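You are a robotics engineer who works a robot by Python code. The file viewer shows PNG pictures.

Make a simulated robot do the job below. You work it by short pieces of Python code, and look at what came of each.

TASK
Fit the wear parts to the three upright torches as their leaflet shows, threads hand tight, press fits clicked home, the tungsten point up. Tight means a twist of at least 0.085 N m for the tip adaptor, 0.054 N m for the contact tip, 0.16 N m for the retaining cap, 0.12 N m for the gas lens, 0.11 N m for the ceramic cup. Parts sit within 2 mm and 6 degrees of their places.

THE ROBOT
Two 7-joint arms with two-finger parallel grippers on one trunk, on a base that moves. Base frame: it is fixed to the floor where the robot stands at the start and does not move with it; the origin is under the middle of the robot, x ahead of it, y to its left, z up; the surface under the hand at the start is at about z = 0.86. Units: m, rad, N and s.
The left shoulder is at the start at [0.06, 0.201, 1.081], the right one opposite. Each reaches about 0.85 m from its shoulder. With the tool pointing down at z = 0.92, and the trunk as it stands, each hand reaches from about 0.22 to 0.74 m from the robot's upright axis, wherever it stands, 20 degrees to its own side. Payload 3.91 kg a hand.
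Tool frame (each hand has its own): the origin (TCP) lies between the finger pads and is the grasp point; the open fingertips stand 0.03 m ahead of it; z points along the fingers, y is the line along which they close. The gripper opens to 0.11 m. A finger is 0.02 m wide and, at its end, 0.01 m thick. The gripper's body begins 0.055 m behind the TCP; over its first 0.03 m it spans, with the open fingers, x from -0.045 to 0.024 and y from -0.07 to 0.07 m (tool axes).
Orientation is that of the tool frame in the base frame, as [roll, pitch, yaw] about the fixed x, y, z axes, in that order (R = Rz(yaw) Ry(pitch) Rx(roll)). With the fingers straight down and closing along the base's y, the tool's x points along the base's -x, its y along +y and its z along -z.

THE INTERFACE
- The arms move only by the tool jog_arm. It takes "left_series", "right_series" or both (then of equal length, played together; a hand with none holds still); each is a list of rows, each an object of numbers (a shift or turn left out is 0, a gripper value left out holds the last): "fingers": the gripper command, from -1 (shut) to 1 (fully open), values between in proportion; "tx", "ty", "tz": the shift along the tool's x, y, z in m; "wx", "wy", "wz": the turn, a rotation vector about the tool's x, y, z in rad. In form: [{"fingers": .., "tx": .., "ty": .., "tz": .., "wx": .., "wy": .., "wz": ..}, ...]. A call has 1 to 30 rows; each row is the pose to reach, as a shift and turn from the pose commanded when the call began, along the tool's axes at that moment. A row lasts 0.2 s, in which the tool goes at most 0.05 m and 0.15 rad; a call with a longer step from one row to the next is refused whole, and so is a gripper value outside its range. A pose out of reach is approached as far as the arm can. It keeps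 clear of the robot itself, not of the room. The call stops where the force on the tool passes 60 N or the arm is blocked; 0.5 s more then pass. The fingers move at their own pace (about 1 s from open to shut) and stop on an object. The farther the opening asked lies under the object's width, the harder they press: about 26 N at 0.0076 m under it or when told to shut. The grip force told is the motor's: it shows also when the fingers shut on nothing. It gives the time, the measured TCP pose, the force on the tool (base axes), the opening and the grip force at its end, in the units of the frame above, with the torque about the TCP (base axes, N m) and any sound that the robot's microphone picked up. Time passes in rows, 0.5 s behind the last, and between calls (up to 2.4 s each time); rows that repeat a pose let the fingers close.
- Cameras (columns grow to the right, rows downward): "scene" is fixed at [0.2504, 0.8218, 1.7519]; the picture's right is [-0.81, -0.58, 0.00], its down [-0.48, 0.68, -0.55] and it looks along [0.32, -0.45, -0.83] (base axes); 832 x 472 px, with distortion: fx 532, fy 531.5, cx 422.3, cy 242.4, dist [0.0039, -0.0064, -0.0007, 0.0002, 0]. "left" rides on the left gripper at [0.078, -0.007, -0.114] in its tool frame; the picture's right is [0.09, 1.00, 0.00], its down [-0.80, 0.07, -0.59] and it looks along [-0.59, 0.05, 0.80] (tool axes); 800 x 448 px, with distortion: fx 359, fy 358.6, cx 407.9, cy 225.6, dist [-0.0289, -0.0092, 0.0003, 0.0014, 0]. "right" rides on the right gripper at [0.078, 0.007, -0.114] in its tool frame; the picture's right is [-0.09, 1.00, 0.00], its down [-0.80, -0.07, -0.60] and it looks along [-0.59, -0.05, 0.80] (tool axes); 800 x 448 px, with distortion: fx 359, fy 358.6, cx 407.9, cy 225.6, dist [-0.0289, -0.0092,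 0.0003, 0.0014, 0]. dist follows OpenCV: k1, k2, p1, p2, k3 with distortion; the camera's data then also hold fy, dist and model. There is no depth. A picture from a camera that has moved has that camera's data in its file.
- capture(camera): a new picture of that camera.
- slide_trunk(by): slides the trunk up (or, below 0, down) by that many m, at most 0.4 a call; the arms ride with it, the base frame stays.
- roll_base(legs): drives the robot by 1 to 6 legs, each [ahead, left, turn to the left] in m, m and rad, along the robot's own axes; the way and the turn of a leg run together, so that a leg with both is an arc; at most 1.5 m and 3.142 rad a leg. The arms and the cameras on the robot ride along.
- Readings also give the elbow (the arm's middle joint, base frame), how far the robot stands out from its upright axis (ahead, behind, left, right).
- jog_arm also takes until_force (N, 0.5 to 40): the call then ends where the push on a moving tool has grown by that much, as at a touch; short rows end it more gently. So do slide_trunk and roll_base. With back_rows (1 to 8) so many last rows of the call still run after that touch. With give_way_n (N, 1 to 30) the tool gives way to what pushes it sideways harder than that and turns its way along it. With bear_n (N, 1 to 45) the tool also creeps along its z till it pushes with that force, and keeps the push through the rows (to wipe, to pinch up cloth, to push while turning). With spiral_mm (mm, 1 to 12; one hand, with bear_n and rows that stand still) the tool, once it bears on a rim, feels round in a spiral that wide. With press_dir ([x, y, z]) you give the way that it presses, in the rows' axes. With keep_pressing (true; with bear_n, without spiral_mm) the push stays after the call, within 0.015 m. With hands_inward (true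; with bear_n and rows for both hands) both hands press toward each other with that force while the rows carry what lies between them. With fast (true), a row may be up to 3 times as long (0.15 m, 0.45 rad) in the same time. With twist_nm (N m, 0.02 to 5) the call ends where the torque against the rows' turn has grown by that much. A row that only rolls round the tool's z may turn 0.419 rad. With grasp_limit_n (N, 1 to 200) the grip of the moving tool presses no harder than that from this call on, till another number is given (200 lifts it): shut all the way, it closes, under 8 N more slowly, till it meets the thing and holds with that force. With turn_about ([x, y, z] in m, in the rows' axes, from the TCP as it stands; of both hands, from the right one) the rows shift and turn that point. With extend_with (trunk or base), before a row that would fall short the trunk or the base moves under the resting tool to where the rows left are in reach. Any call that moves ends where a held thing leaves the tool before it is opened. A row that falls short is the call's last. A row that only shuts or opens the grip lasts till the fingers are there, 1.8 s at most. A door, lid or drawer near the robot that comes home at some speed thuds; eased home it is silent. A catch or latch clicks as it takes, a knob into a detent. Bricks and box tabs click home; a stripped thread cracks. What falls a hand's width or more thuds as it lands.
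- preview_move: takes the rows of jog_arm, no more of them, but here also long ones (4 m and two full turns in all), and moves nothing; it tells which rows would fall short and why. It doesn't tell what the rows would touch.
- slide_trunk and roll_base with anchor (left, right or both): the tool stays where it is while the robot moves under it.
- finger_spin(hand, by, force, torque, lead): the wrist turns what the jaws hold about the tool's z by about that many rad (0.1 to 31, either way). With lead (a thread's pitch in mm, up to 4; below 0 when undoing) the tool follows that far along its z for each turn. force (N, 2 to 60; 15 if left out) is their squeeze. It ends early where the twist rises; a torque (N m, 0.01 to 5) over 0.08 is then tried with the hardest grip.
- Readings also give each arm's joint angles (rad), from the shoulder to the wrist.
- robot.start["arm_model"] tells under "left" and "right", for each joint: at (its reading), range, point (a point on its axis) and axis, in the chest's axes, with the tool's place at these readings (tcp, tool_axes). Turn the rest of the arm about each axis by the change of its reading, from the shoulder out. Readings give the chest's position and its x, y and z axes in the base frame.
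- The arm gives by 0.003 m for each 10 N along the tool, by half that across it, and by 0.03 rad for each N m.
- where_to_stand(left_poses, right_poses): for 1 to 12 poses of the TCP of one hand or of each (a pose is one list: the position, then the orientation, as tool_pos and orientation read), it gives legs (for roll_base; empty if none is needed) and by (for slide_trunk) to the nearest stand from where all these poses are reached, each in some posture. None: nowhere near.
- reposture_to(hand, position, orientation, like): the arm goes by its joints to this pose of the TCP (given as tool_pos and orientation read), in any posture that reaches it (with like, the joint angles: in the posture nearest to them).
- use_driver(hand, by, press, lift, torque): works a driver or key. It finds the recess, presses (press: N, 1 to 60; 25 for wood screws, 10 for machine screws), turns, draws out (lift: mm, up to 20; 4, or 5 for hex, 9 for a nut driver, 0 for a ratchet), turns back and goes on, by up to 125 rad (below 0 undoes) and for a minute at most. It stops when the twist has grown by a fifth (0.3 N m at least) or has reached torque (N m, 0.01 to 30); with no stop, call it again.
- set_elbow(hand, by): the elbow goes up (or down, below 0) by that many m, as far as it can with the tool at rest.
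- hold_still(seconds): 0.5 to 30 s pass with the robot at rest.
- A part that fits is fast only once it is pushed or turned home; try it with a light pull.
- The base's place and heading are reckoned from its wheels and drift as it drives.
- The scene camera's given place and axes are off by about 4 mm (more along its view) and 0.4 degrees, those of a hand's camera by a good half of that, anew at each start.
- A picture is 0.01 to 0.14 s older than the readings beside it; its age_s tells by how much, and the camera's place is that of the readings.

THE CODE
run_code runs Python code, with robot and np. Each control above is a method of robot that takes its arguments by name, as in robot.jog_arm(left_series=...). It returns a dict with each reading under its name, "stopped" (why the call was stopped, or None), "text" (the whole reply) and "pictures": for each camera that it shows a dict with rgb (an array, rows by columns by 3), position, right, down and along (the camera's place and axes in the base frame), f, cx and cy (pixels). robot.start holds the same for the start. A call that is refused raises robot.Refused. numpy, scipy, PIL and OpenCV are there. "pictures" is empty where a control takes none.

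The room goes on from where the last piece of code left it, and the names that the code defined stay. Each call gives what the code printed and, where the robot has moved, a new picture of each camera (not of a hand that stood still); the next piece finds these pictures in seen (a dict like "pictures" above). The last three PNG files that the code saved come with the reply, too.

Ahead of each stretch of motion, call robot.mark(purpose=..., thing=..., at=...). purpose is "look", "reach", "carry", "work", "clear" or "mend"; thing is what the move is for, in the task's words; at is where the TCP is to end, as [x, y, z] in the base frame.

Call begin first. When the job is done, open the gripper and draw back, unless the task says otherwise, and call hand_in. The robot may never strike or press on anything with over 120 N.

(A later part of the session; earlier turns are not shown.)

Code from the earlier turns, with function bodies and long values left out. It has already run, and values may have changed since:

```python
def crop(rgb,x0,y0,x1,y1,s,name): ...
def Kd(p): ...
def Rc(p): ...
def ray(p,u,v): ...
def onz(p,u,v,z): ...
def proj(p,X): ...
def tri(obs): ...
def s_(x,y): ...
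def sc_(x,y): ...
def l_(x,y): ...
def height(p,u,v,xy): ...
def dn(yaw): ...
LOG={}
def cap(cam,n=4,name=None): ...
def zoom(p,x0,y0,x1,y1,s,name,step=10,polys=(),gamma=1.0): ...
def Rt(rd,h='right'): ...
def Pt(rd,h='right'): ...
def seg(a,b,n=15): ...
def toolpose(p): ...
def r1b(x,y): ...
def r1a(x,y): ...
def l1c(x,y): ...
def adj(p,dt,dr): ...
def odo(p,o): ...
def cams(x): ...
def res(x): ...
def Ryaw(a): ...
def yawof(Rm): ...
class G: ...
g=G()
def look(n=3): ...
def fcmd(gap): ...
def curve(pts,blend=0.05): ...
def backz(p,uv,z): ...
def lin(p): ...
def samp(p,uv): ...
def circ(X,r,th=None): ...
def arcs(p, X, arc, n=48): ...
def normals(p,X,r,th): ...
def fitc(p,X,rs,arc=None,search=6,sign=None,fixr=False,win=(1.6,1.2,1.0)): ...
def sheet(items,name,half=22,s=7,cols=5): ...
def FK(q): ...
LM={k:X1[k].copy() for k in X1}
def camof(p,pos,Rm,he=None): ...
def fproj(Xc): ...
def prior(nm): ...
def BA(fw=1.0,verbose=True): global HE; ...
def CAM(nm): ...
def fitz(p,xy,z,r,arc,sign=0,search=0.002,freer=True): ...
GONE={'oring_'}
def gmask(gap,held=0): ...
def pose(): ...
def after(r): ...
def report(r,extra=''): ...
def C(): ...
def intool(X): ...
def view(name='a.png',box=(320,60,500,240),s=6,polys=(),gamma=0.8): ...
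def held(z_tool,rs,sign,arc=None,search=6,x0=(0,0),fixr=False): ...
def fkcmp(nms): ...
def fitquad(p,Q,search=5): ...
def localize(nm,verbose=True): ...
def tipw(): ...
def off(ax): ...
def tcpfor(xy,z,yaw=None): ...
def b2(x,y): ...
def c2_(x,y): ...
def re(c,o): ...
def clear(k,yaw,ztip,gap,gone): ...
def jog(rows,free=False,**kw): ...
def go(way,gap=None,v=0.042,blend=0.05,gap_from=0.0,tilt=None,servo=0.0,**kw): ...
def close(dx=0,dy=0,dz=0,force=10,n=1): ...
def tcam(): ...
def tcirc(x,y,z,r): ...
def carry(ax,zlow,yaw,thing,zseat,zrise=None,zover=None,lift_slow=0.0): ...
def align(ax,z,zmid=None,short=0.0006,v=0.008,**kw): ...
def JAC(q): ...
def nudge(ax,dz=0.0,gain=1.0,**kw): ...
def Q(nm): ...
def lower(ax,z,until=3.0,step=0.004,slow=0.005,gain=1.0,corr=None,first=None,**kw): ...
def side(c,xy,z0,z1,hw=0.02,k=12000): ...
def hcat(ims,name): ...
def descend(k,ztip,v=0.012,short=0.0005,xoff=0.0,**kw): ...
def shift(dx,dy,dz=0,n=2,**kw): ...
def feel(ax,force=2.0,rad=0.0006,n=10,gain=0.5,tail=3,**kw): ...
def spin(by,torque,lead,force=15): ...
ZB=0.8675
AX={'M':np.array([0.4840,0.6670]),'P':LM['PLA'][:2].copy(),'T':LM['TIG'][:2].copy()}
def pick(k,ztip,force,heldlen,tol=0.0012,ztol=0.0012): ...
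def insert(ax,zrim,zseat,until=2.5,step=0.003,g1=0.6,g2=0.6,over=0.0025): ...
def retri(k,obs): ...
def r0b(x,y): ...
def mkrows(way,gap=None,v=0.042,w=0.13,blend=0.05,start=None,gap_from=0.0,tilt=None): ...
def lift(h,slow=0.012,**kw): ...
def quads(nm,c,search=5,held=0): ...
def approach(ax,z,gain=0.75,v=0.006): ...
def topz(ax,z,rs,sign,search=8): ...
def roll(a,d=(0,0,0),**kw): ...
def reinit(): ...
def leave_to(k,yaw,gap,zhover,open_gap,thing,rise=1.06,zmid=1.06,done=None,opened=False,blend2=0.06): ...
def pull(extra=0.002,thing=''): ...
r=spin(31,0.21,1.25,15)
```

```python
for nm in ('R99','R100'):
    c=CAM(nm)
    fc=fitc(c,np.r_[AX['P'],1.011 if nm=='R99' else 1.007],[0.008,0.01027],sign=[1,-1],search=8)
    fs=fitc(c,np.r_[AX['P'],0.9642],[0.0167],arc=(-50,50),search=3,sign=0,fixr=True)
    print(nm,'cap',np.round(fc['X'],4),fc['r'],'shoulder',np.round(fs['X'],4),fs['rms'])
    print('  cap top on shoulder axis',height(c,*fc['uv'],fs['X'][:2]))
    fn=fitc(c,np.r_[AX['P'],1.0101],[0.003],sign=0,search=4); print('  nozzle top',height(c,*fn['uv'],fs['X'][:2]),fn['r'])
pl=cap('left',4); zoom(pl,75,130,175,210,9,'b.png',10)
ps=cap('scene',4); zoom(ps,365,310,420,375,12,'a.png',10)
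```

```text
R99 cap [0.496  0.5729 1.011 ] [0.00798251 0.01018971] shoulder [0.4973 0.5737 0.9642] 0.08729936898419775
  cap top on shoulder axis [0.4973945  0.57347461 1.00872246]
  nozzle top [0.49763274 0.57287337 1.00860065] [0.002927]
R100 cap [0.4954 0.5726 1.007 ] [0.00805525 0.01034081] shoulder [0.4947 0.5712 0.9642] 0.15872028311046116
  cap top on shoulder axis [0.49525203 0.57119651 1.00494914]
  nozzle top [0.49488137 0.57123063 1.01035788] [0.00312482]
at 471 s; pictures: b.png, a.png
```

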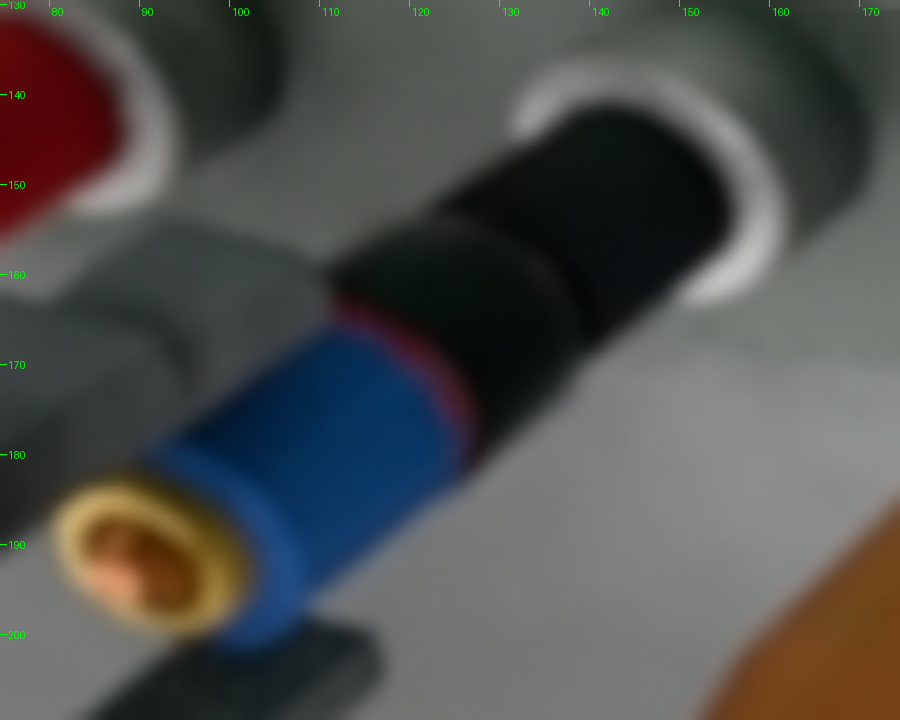

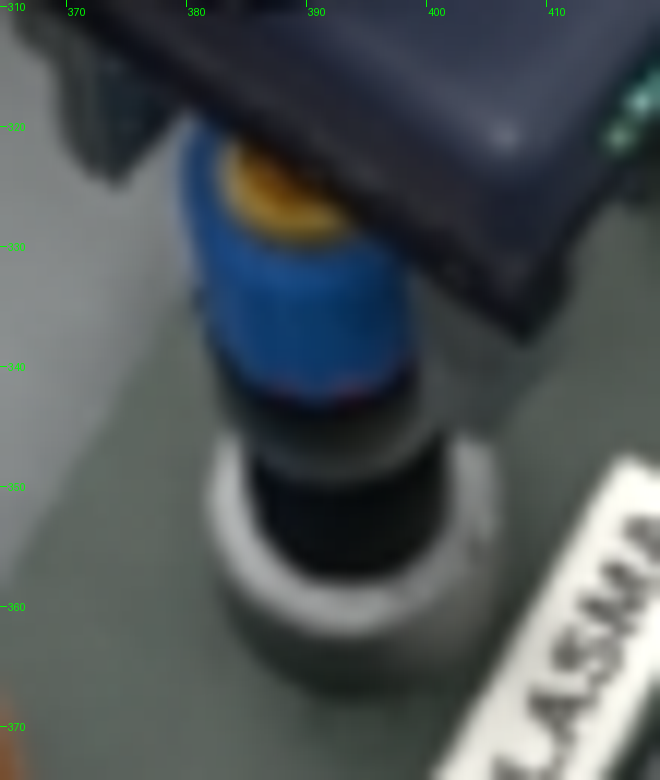

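```python
for y in (-1.4,-1.2,-1.0,-0.8,-0.6): print(y,clear('shield',y,0.869,0.044,GONE))
reinit()
leave_to('shield',-0.9,0.044,0.929,0.05,'shield',rise=1.085,zmid=1.04,done='retaining cap',opened=True)
c=C(); X=LM['shield']; u,v=proj(c,X[None])[0]; print(u,v, intool(X))
f=fitc(c,X,[0.003],search=5,sign=[1]); print(f['X'],f['r'],f['rms'])
view(box=(int(u-50),int(v-60),int(u+50),int(v+30)),s=10,polys=[proj(c,circ(X,0.003)),proj(c,circ(np.r_[X[:2],ZB],0.0155))])
```

```text
-1.4 (np.float64(0.006038268880806158), 'tung')
-1.2 (np.float64(0.011704362473909458), 'tung')
-1.0 (np.float64(0.013023190867769312), 'collet')
-0.8 (np.float64(0.011794772779177554), 'collet')
-0.6 (np.float64(0.013514284557198795), 'collet')
   loc ['yellow', 'lens', 'shield', 'collet'] [-1.   0.2 -0.2 -0.2  0.5 -0.8] res 0.4
R101 t 474.2 pos [0.5962 0.2507 0.9285] yaw -0.905 tilt [0.0037 0.0018] F [-0.6, -1.2, 0.8] T [-0.03, 0.01, -0.01] gap 0.0443 grip 0.1 q7 0.73 stopped None 
   lag mm [-1.53 -3.18 -0.46] mrad [ 0.7  0.8 -4.7]
   err mm [-1.53 -3.18 -0.46] rows 14
417.60783172078237 162.04468794870866 [0.00138283 0.00313116 0.0421407 ]
[0.59774349 0.2538934  0.88641261] [0.0030848] 0.05371977302005295
at 474 s; pictures: scene, right, a.png
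```

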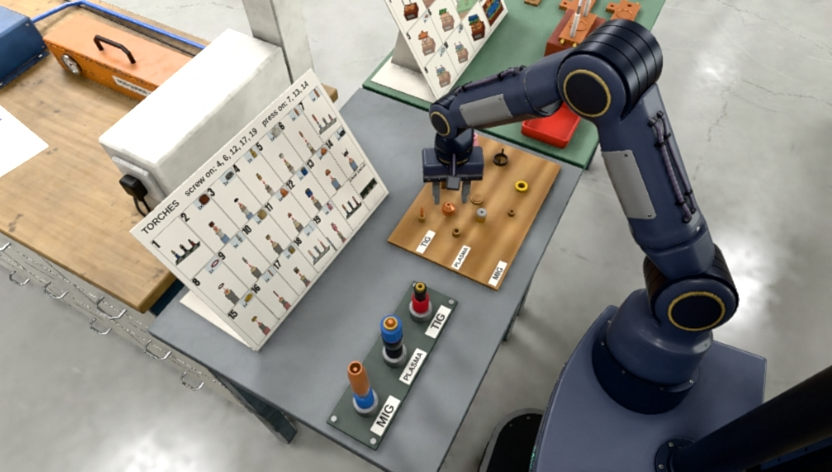

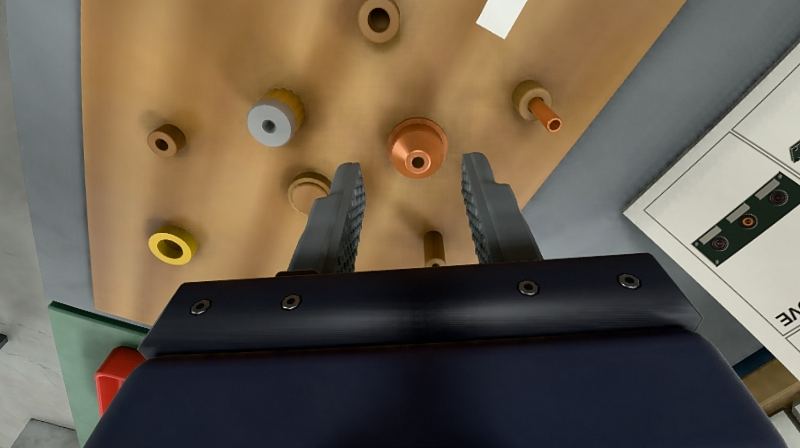

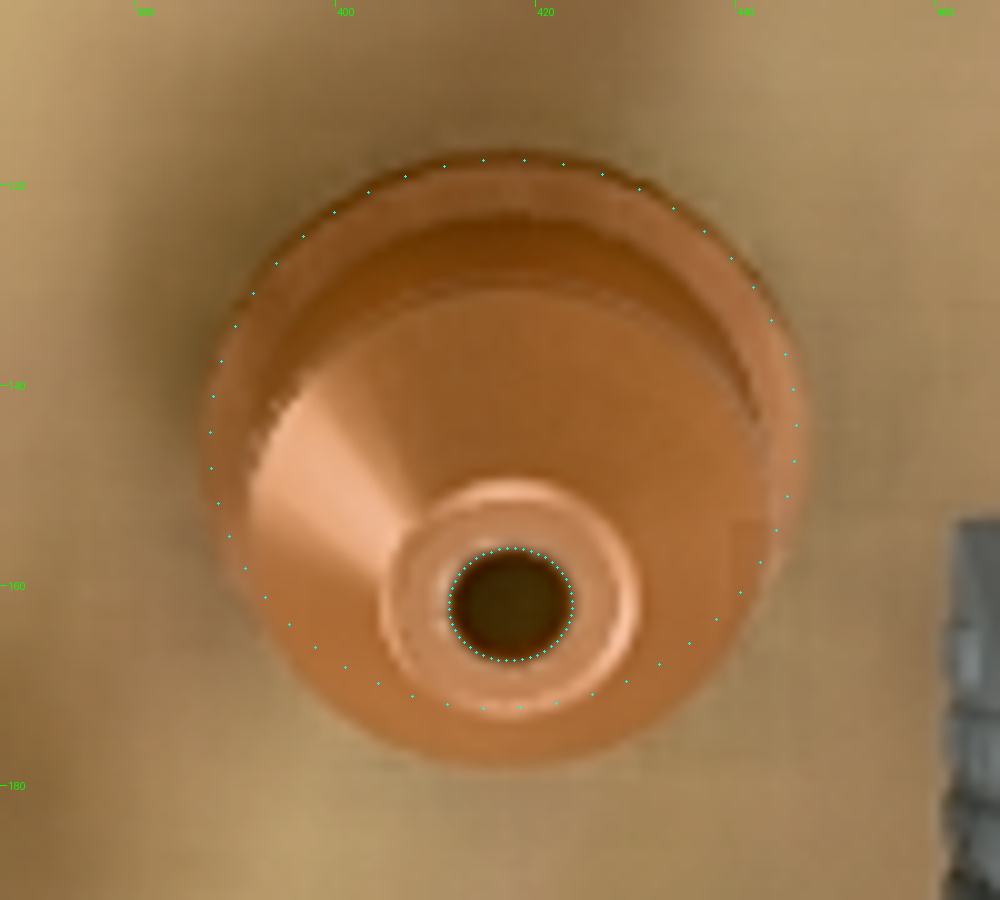

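```python
LM['shield']=f['X'].copy()
robot.mark(purpose='reach',thing='shield',at=[0.5977,0.2539,0.9005])
t=descend('shield',0.8708,short=0.0012)
c=C(); X=LM['shield']
view(box=(360,130,470,220),s=8,gamma=0.7,polys=[proj(c,circ(X,0.003))])
```

```text
loc ['lens', 'shield', 'collet'] [ 0.2 -0.  -0.8  0.  -0.3 -0.2] res 0.4
R102 t 475.9 pos [0.5969 0.2554 0.9012] yaw -0.904 tilt [0.0049 0.0007] F [-0.1, 0.4, -0.2] T [-0.01, -0.03, 0.01] gap 0.0443 grip 0.0 q7 0.723 stopped None 
   lag mm [-1.61 -0.1   0.01] mrad [ 1.9 -0.3 -4.5]
   part in tool [-1.78 -0.32 14.77] tips z 0.8712
at 476 s; pictures: scene, right, a.png
```

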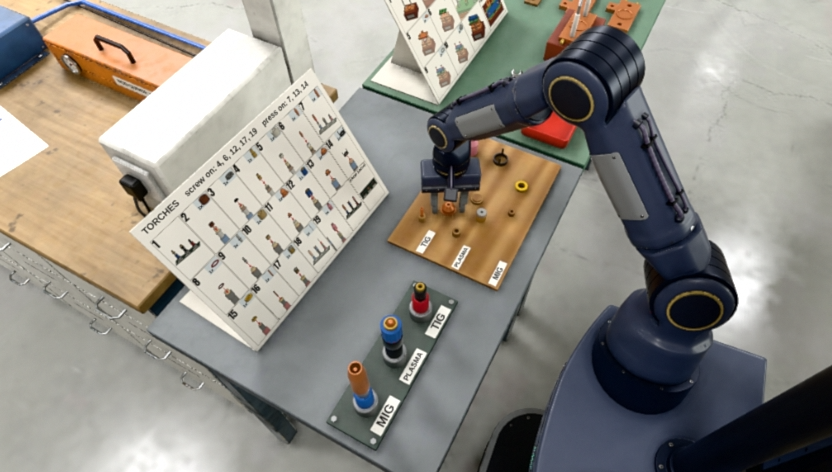

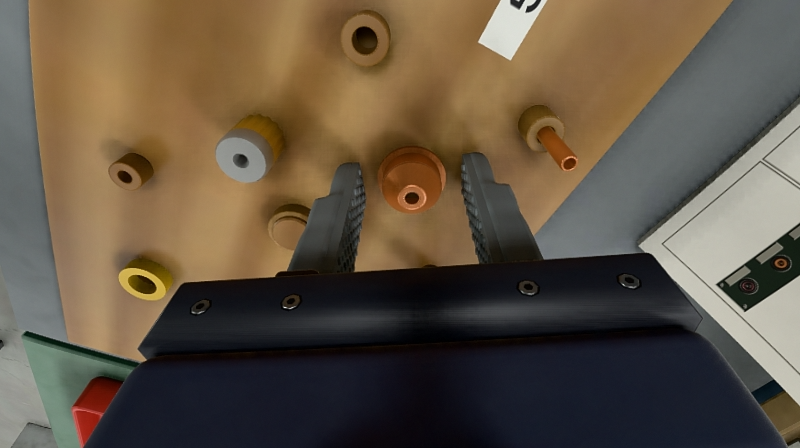

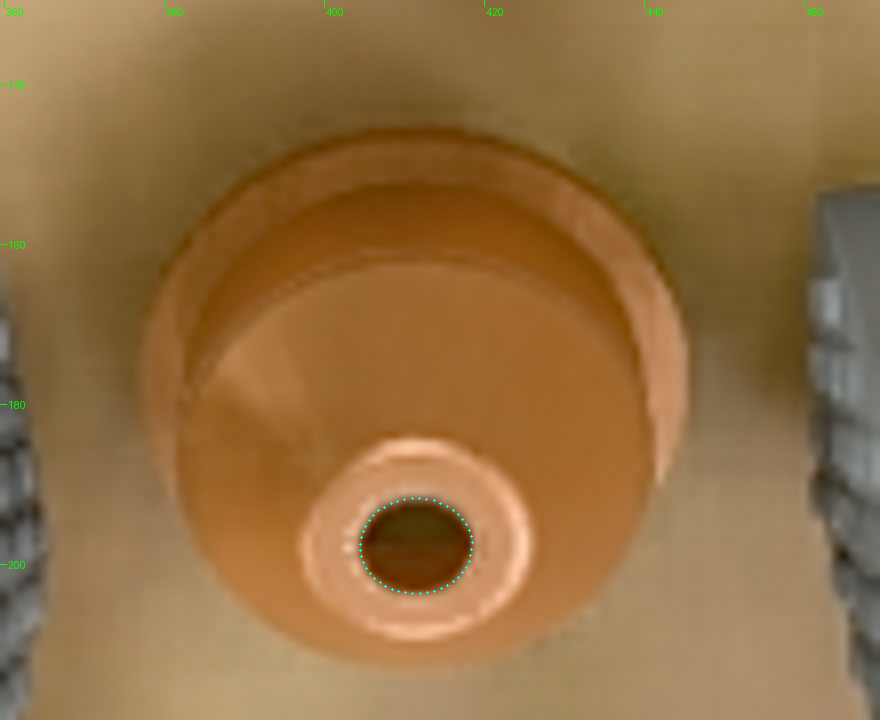

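```python
GONE.add('shield'); g.held=0.004
close(-0.0012,-0.0002,0.0006,force=18)
g.zt=pose()[0][2]-LM['shield'][2]; g.zb=pose()[0][2]-ZB; print(g.zt,g.zb)
f=held(g.zt,[0.0031],1,search=6)
view(box=(360,130,470,220),s=8,gamma=0.7)
```

```text
loc ['yellow', 'lens', 'collet'] [ 0.  -0.6 -0.   0.  -0.2 -1.2] res 0.4
R103 t 477.8 pos [0.5979 0.2543 0.9003] yaw -0.905 tilt [ 0.0042 -0.0034] F [-1.2, 0.7, 2.5] T [-0.02, 0.03, -0.02] gap 0.026 grip 16.8 q7 0.717 stopped None 
   > right_mean force: [0.0, 0.37, 1.42]
   lag mm [-0.98 -0.18 -0.25] mrad [ 1.2 -4.4 -5.2]
0.013922095573568716 0.03283470890216389
   held [-0.55  0.03 13.92] r [3.11] rms 0.05 48
at 478 s; pictures: scene, right, a.png
```

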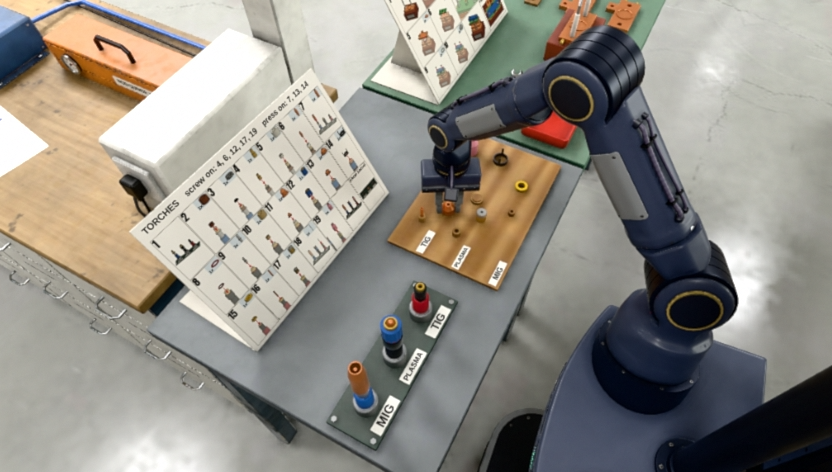

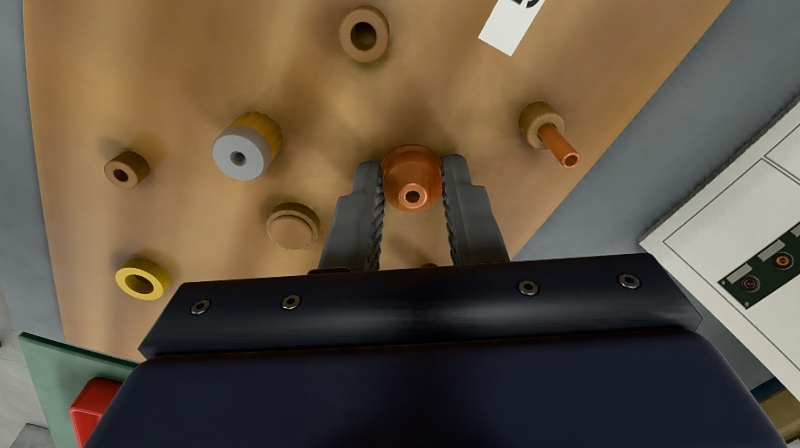

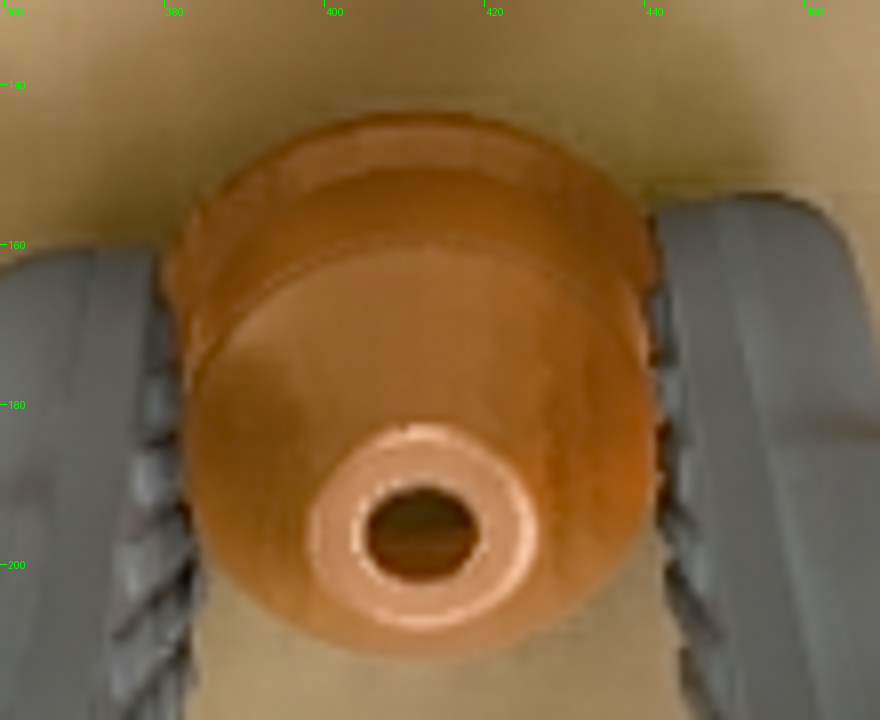

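```python
g.tip=np.array([-0.00055,0.0,0.0328])
g.cp=g.cp+0.6*(pose()[0]-g.cp)
carry('P',1.020,-0.1,'shield',1.000,zrise=1.05,zover=1.085)
f=held(g.zt,[0.0031],1,search=6)
view(box=(350,100,480,230),s=7,gamma=0.7,polys=[proj(C(),circ(np.r_[AX['P'],0.9642],0.016))])
```

```text
loc ['lens', 'TIG', 'lT0', 'lP0', 'bM0', 'bP0', 'bT0'] [ 0.  -0.1  0.6 -0.9  0.7 -0.3] res 0.7
R104 t 481.7 pos [0.4956 0.5743 1.0534] yaw -0.109 tilt [ 0.0018 -0.0021] F [1.1, -0.5, -0.5] T [0.0, 0.03, -0.02] gap 0.026 grip 17.1 q7 0.834 stopped None 
   lag mm [0.1  1.51 0.55] mrad [-1.2 -3.1 -8.6]
   err mm [0.1  1.51 0.55] rows 14
   lower end z 1.0206 off mm [0.17 1.57]
   held [-0.41 -0.03 13.92] r [3.29] rms 0.08 48
at 482 s; pictures: scene, right, a.png
```

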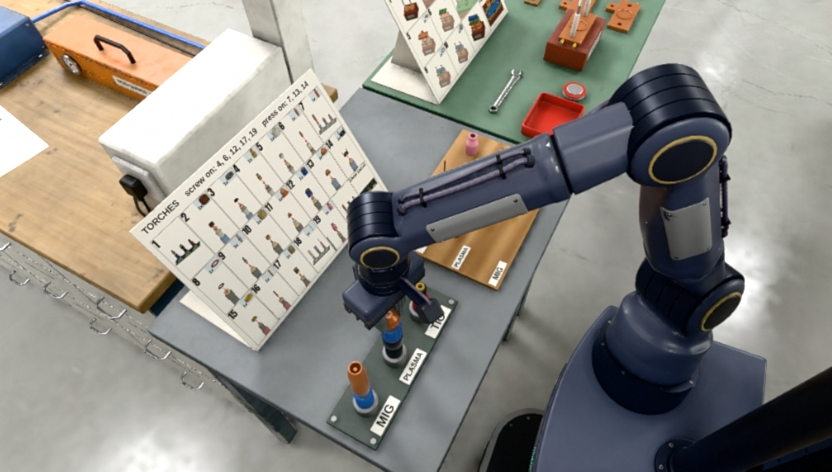

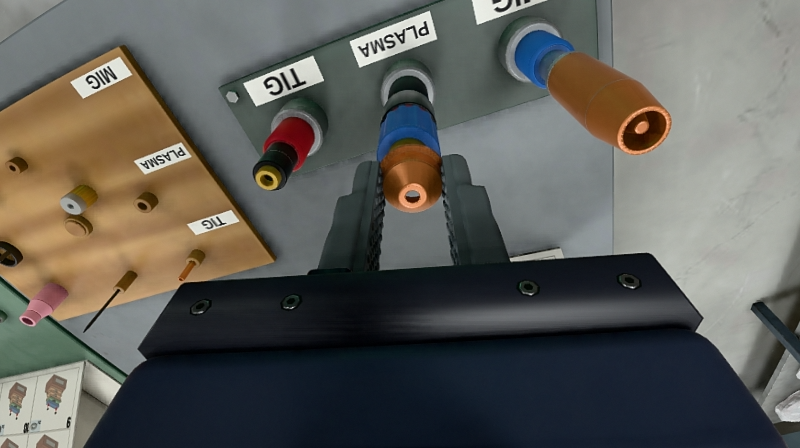

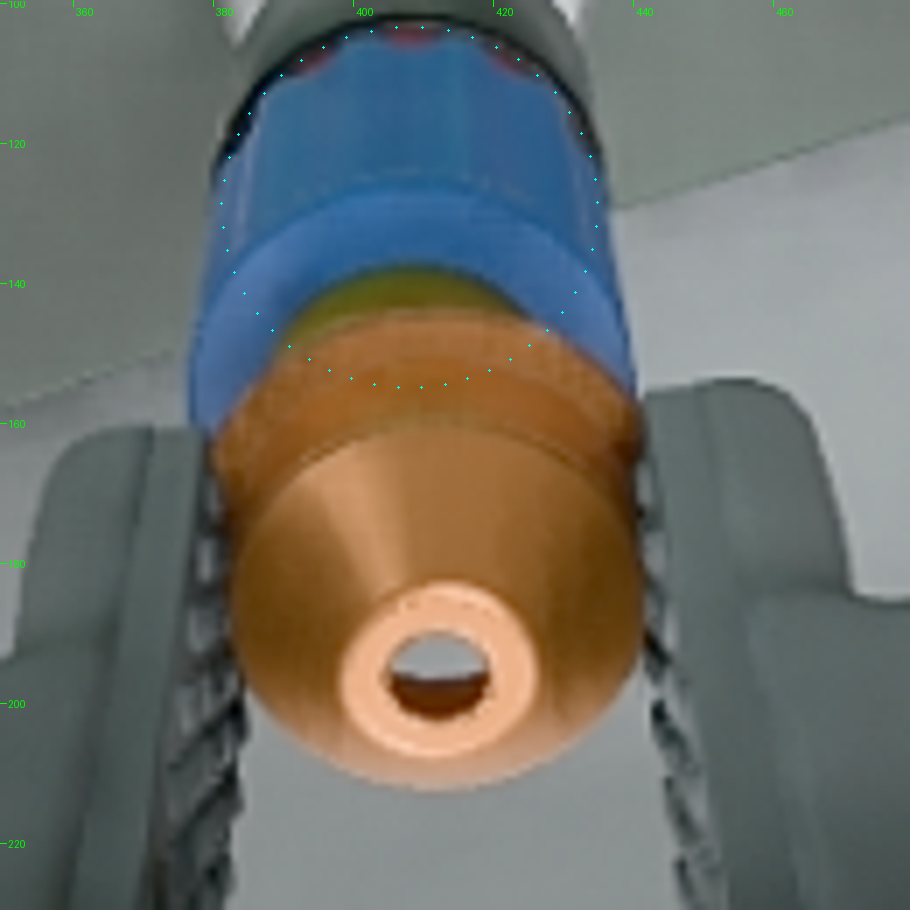

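```python
approach('P',1.0100,gain=0.65)
```

```text
loc ['lens', 'TIG', 'lT0', 'lP0', 'bM0', 'bP0', 'bT0'] [-0.  -0.9  0.3 -0.5  0.4 -0. ] res 0.9
R105 t 482.7 pos [0.4966 0.5729 1.0426] yaw -0.109 tilt [ 0.001  -0.0012] F [-0.1, 0.1, -0.4] T [0.0, -0.02, -0.04] gap 0.026 grip 16.5 q7 0.831 stopped None 
   lag mm [1.25 0.9  0.25] mrad [-2.  -2.2 -8.6]
   lower end z 1.0098 off mm [1.19 0.13]
at 483 s; pictures: scene, right
```

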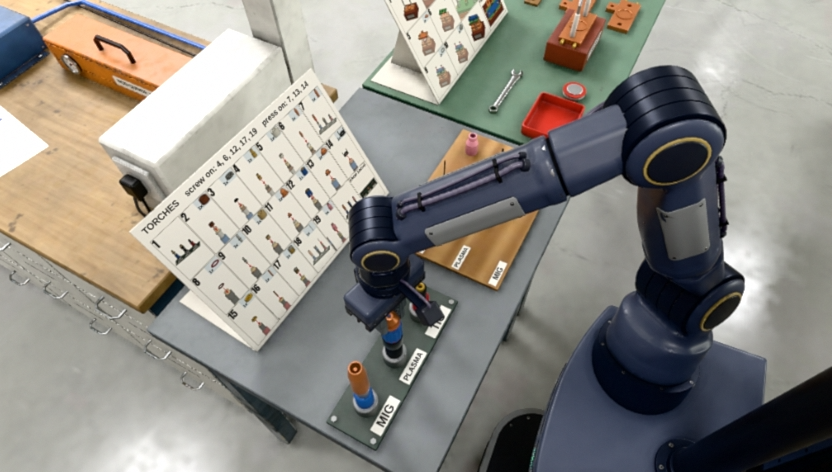

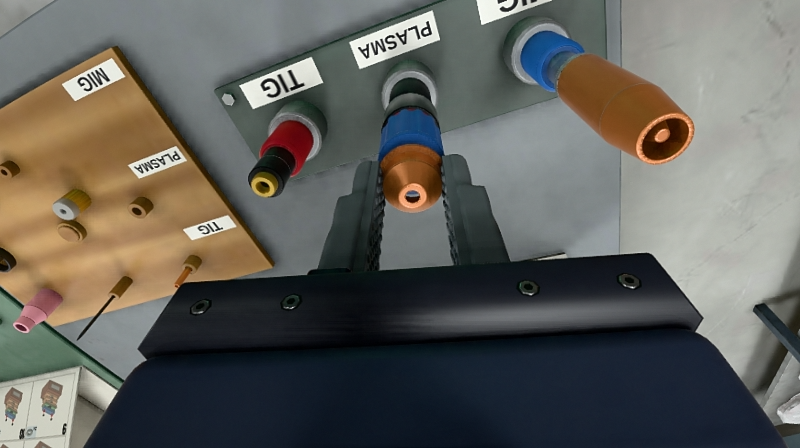

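```python
lower('P',0.9975,until=4,step=0.002,slow=0.008,gain=0.85)
f=held(g.zt,[0.0031],1,search=6)
view(box=(350,100,480,230),s=7,gamma=0.7,polys=[proj(C(),circ(np.r_[AX['P'],0.9642],0.016))])
```

```text
loc ['lens', 'TIG', 'lT0', 'lP0', 'bM0', 'bP0', 'bT0'] [ 0.1  0.2 -0.7  0.   0.1 -0.6] res 1.5
R106 t 484.6 pos [0.4954 0.5727 1.0348] yaw -0.108 tilt [0.0029 0.0009] F [-3.6, 1.0, -2.3] T [0.02, 0.06, 0.03] gap 0.026 grip 16.8 q7 0.827 stopped stopped in row 7 (right hand): the force on the tool changed by as much as was asked; the commanded pose now lies on the row's line, as far along as the tool got 
   > heard: snap
   > stopped in row 7 (right hand): the force on the tool changed by as much as was asked; the commanded pose now lies on the row's line, as far along as the tool got
   lag mm [1.03 0.86 0.  ] mrad [-0.1 -0.1 -8.1]
   corr [-1.01 -0.11] got [-1.3  -0.08 -7.83]
   lower end z 1.0020 off mm [-0.1   0.05]
   held [-0.55  0.02 13.92] r [3.21] rms 0.06 48
at 485 s; pictures: scene, right, a.png
```

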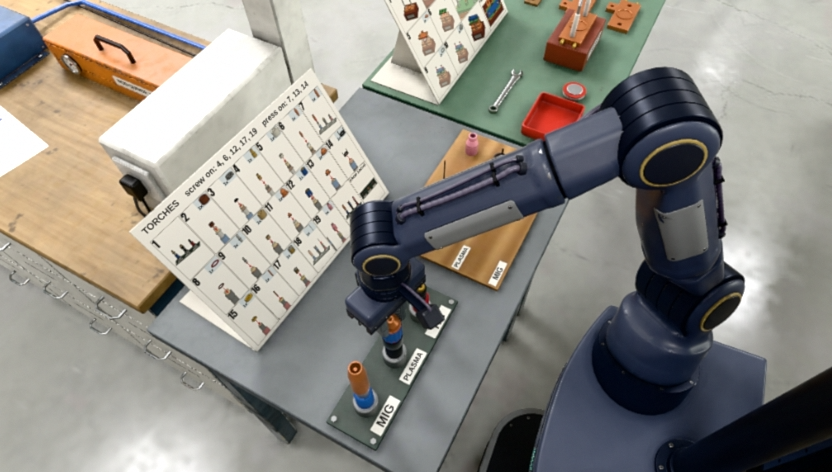

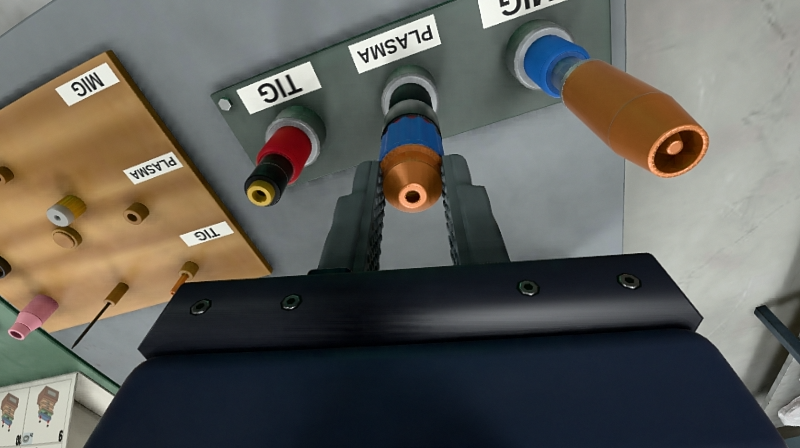

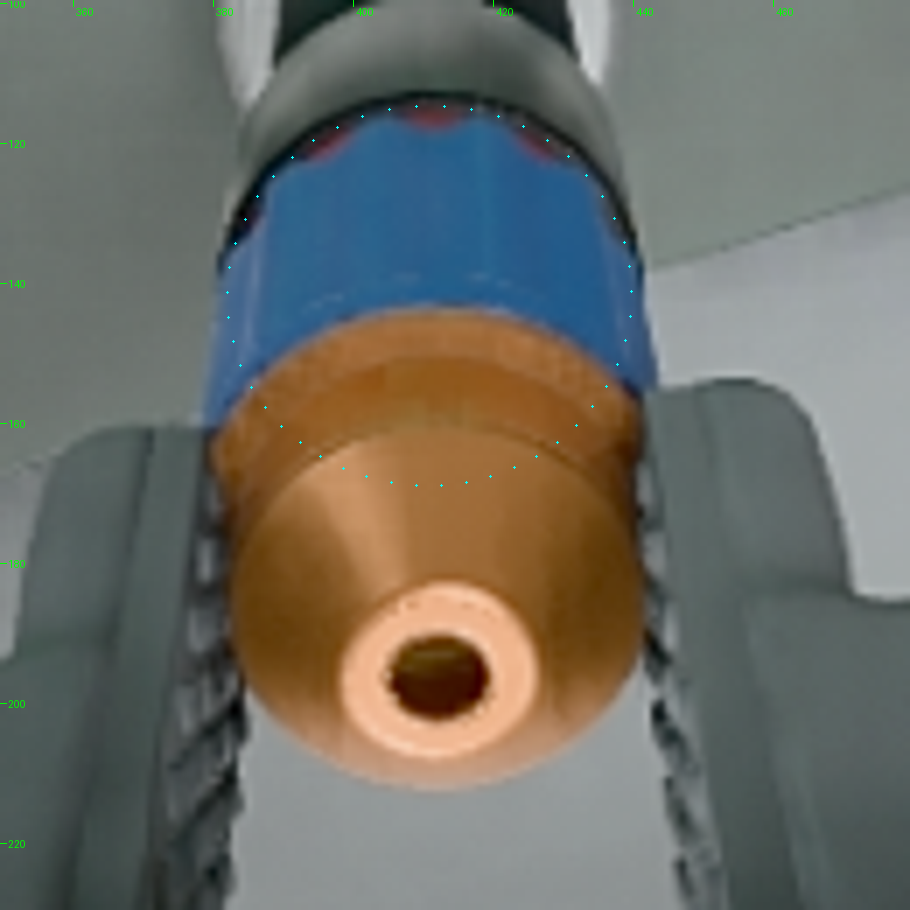

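```python
r=pull(0.0015,'the shield')
f=held(g.zt,[0.0031],1,search=6)
print(tipw())
pl=cap('left',4); zoom(pl,65,130,175,220,8,'b.png',10)
```

```text
loc ['lens', 'TIG', 'lT0', 'lP0', 'bM0', 'bP0', 'bT0'] [ 0.2  0.2 -0.7  0.2  0.1 -0.6] res 1.3
R107 t 485.6 pos [0.4954 0.5727 1.0348] yaw -0.108 tilt [0.0041 0.0006] F [-1.9, 2.8, -5.4] T [0.06, 0.03, -0.05] gap 0.026 grip 16.9 q7 0.827 stopped None 
   > right_mean force: [-2.4, 3.51, -5.62]
   lag mm [ 1.01  0.78 -1.48] mrad [ 1.1 -0.3 -8. ]
   rose mm 0.02
   held [-0.55  0.06 13.92] r [3.2] rms 0.06 48
[0.49591138 0.57273672 1.00197777]
at 486 s; pictures: scene, b.png
```

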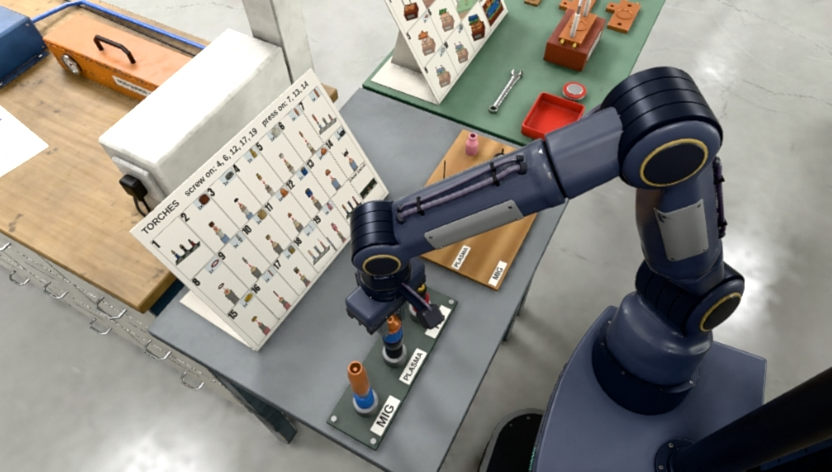

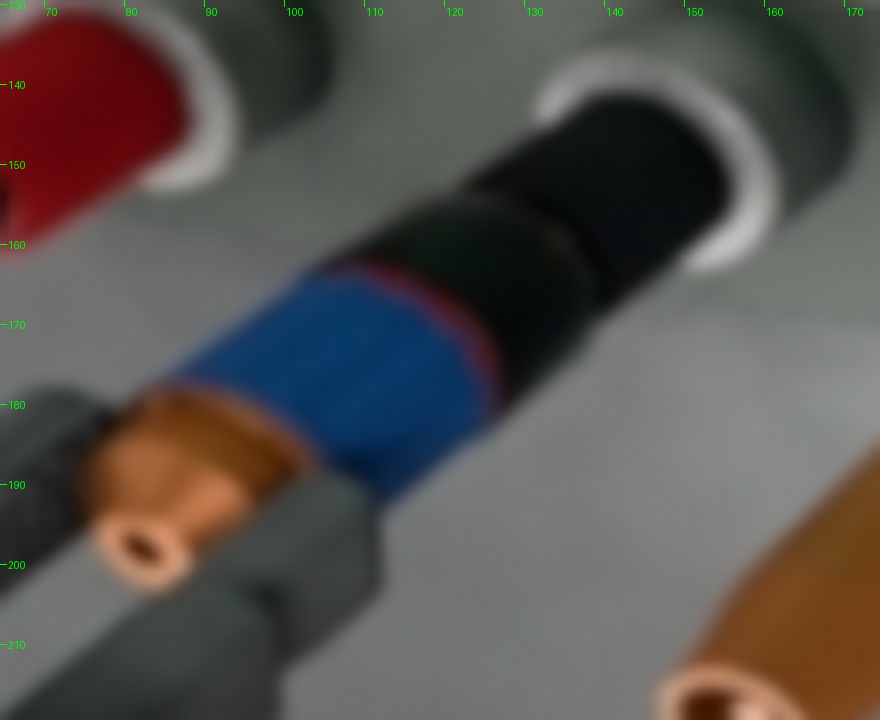

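```python
zoom(LOG['R88'],275,25,395,135,8,'a.png',20,gamma=0.55)
zoom(LOG['R96'],0,220,200,420,5,'b.png',20)
zoom(LOG['R101'],670,160,800,280,7,'c.png',20,gamma=0.6)
```

```text
at 486 s; pictures: a.png, b.png, c.png
```

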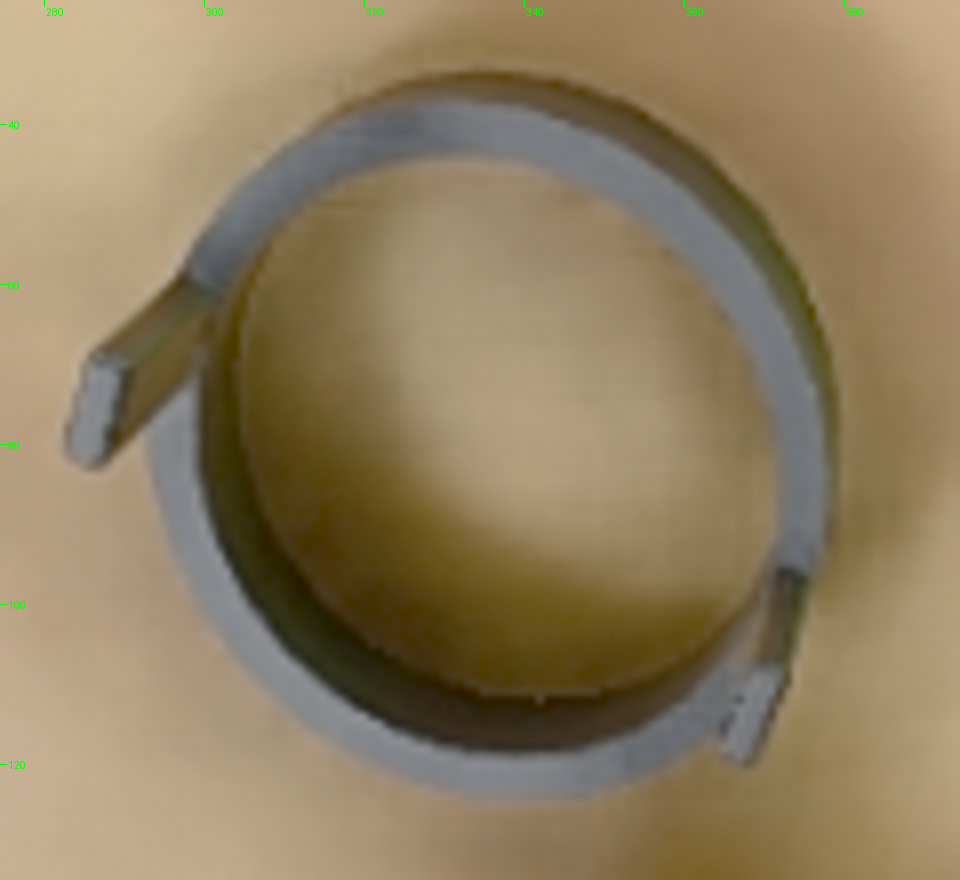

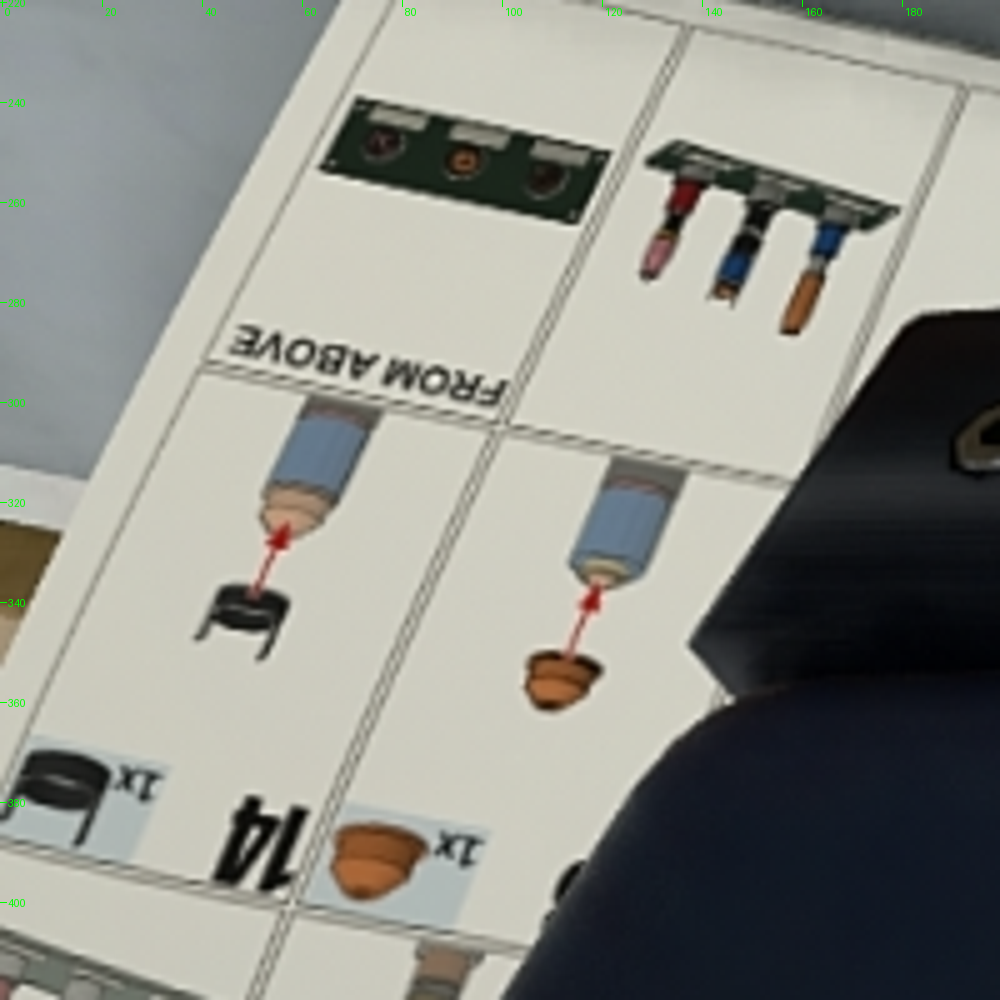

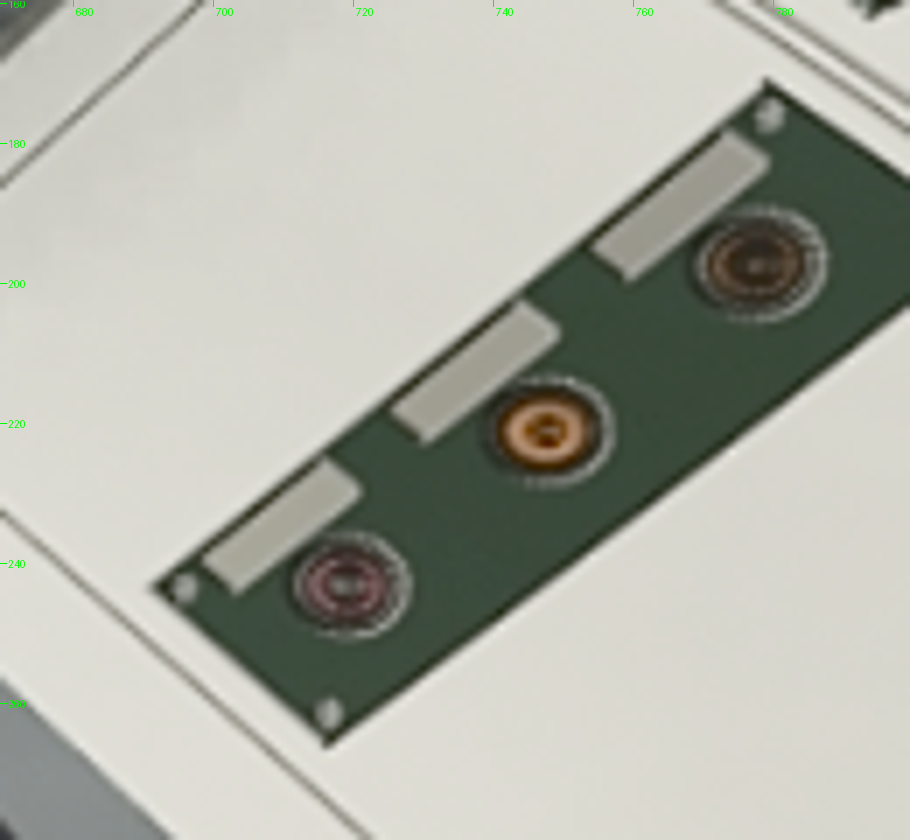

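```python
c=CAM('R88')
for nm,uv in (('legA',(368.5,113.7)),('legB',(286.7,75.5))):
    print(nm, backz(c,np.array([uv]),0.8902), LM[nm])
f=fitc(c,LM['standoff'],[0.014,0.0162],search=4,sign=[-1,1]); print(f['X'],f['r'],f['rms'])
for y in (0.1,0.3,0.5): print(y,clear('standoff',y,0.869,0.046,GONE))
leave_to('standoff',0.297,0.046,0.932,0.04,'stand-off guide',rise=1.095,zmid=1.04,done='shield')
c=C(); X=LM['standoff']; u,v=proj(c,X[None])[0]; print(u,v, intool(X))
view(box=(int(u-50),int(v-45),int(u+50),int(v+45)),s=10,gamma=.6,polys=[proj(c,circ(X,0.014)),proj(c,circ(X,0.0162)),proj(c,np.array([LM['legA'],LM['legB']]))])
```

```text
legA [[0.57519168 0.08929599 0.8902    ]] [0.57481446 0.08856367 0.89010444]
legB [[0.58415637 0.06050791 0.8902    ]] [0.5833805  0.06048641 0.89032503]
[0.57821151 0.07520382 0.87357882] [0.01440947 0.01622921] 0.11852067148370075
0.1 (np.float64(0.03705018797149939), 'pink')
0.3 (np.float64(0.037887732971317756), 'pink')
0.5 (np.float64(0.032573287640010336), 'pink')
   loc ['lens', 'collet'] [-0.1 -0.3  0.   0.1 -0.1 -0.5] res 0.6
R108 t 491.8 pos [0.5774 0.0723 0.9352] yaw 0.296 tilt [ 0.0042 -0.0012] F [1.5, 0.7, 0.7] T [0.02, 0.03, 0.0] gap 0.046 grip 0.1 q7 -0.845 stopped None 
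   lag mm [-0.98 -2.12  3.19] mrad [ 1.2 -2.2 -0.6]
   err mm [-0.98 -2.12  3.19] rows 17
414.1785981573273 150.7204418681522 [-0.00140954  0.00151541  0.06162052]
at 492 s; pictures: scene, right, a.png
```

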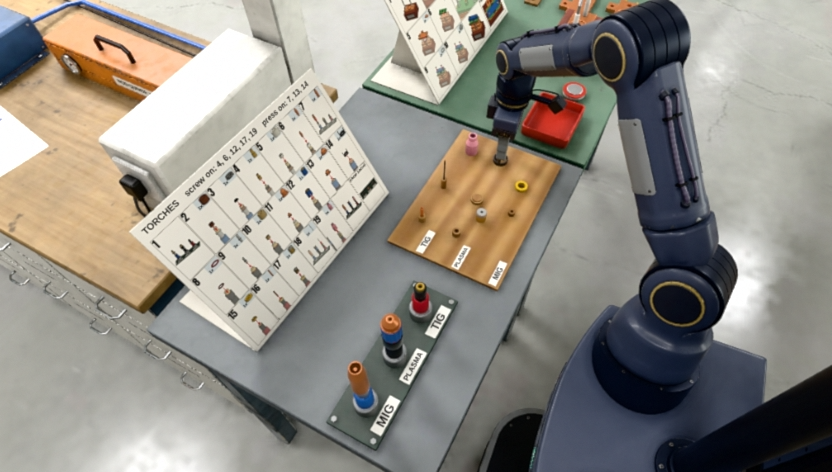

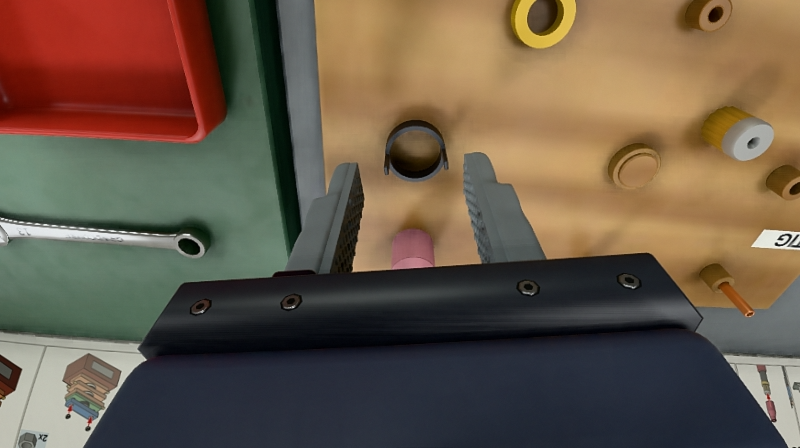

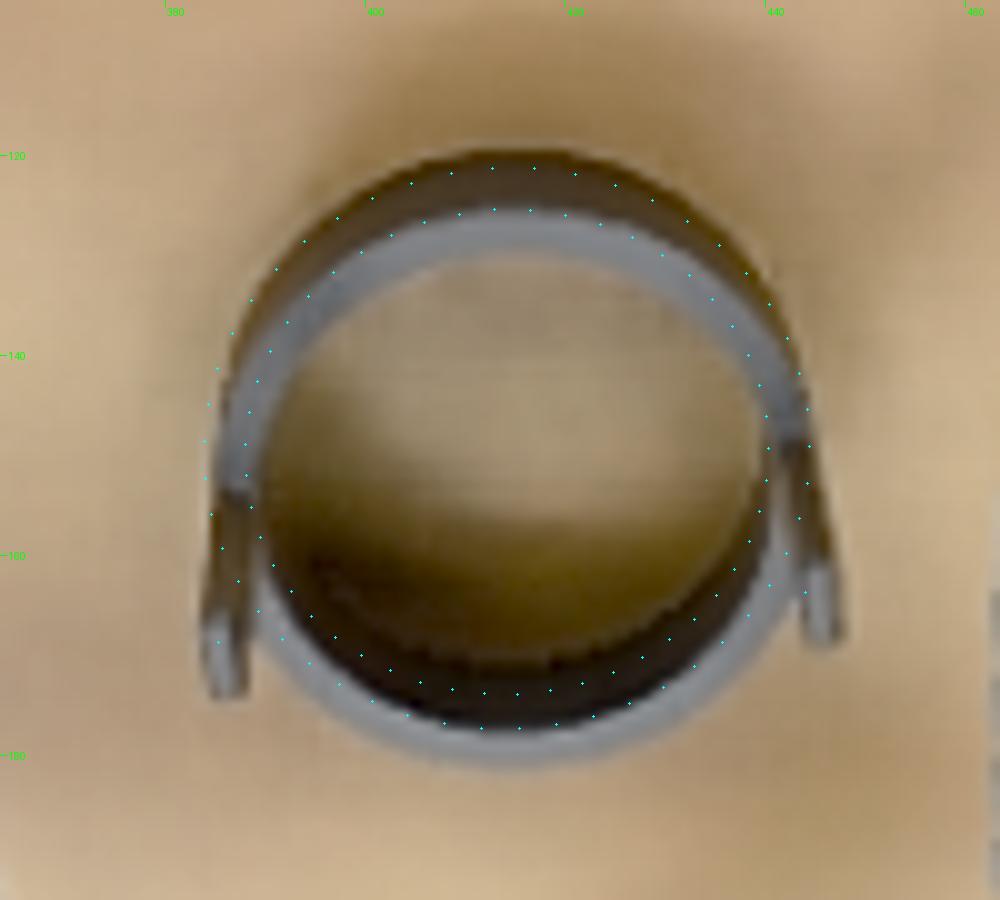

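```python
c=C()
for z in (0.8745,0.8755,0.8765):
    f=fitc(c,np.r_[LM['standoff'][:2]+[0.001,0.0005],z],[0.0137,0.0159],arc=(-60,60,120,240),search=4,sign=[0,0]); 
    f8=fitc(CAM('R88'),np.r_[LM['standoff'][:2]+[0.001,0.0005],z],[0.0137,0.0159],search=4,sign=[0,0])
    print(z,np.round(f['X'],4),f['r'],round(f['rms'],2),'|',np.round(f8['X'],4),f8['r'],round(f8['rms'],2))
fb=fitc(c,np.r_[LM['standoff'][:2]+[0.001,0.0005],ZB],[0.0159],arc=(-55,55),search=2,sign=1,fixr=True); print(fb['X'],fb['rms'])
A=backz(c,np.array([[445.6,165.0]]),0.8902)[0];B=backz(c,np.array([[385.8,170.2]]),0.8902)[0]; print(A,B,(A+B)/2,np.degrees(np.arctan2(*(A-B)[[1,0]])))
```

```text
0.8745 [0.5803 0.0753 0.8745] [0.01400031 0.01629388] 0.05 | [0.5801 0.075  0.8745] [0.01406056 0.01635036] 0.05
0.8755 [0.5798 0.0752 0.8755] [0.01392132 0.01620198] 0.05 | [0.5798 0.0749 0.8755] [0.01396269 0.01623612] 0.05
0.8765 [0.5794 0.0751 0.8765] [0.01384233 0.01611008] 0.05 | [0.5795 0.0749 0.8765] [0.01386436 0.01612181] 0.05
[0.5790962  0.07504014 0.8675    ] 0.06970318913933443
[0.57529302 0.08949638 0.8902    ] [0.58421234 0.06084967 0.8902    ] [0.57975268 0.07517303 0.8902    ] 107.2942761715808
at 492 s; pictures: none, as the robot has not moved
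```

```python
LM['standoff']=np.array([0.5797,0.0751,0.8757])
robot.mark(purpose='reach',thing='stand-off guide',at=[0.5797,0.0751,0.8997])
t=descend('standoff',0.8712,short=0.0010)
c=C(); X=LM['standoff']
f=fitc(c,X,[0.0139,0.0162],arc=(-60,60,120,240),search=4,sign=[0,0]); print(intool(f['X']),f['r'],f['rms'])
```

```text
loc [] [0. 0. 0. 0. 0. 0.] res 
R109 t 493.2 pos [0.5784 0.0758 0.9008] yaw 0.297 tilt [ 0.0035 -0.0015] F [0.7, -0.5, -0.6] T [-0.02, -0.01, 0.01] gap 0.046 grip 0.1 q7 -0.857 stopped None 
   lag mm [-1.45 -0.32  2.27] mrad [ 0.5 -2.5  0.1]
   part in tool [-0.94 -1.13 25.06] tips z 0.8708
[-0.00031557 -0.00031718  0.02505903] [0.01389004 0.01614394] 0.04470637196247965
at 493 s; pictures: scene, right
```

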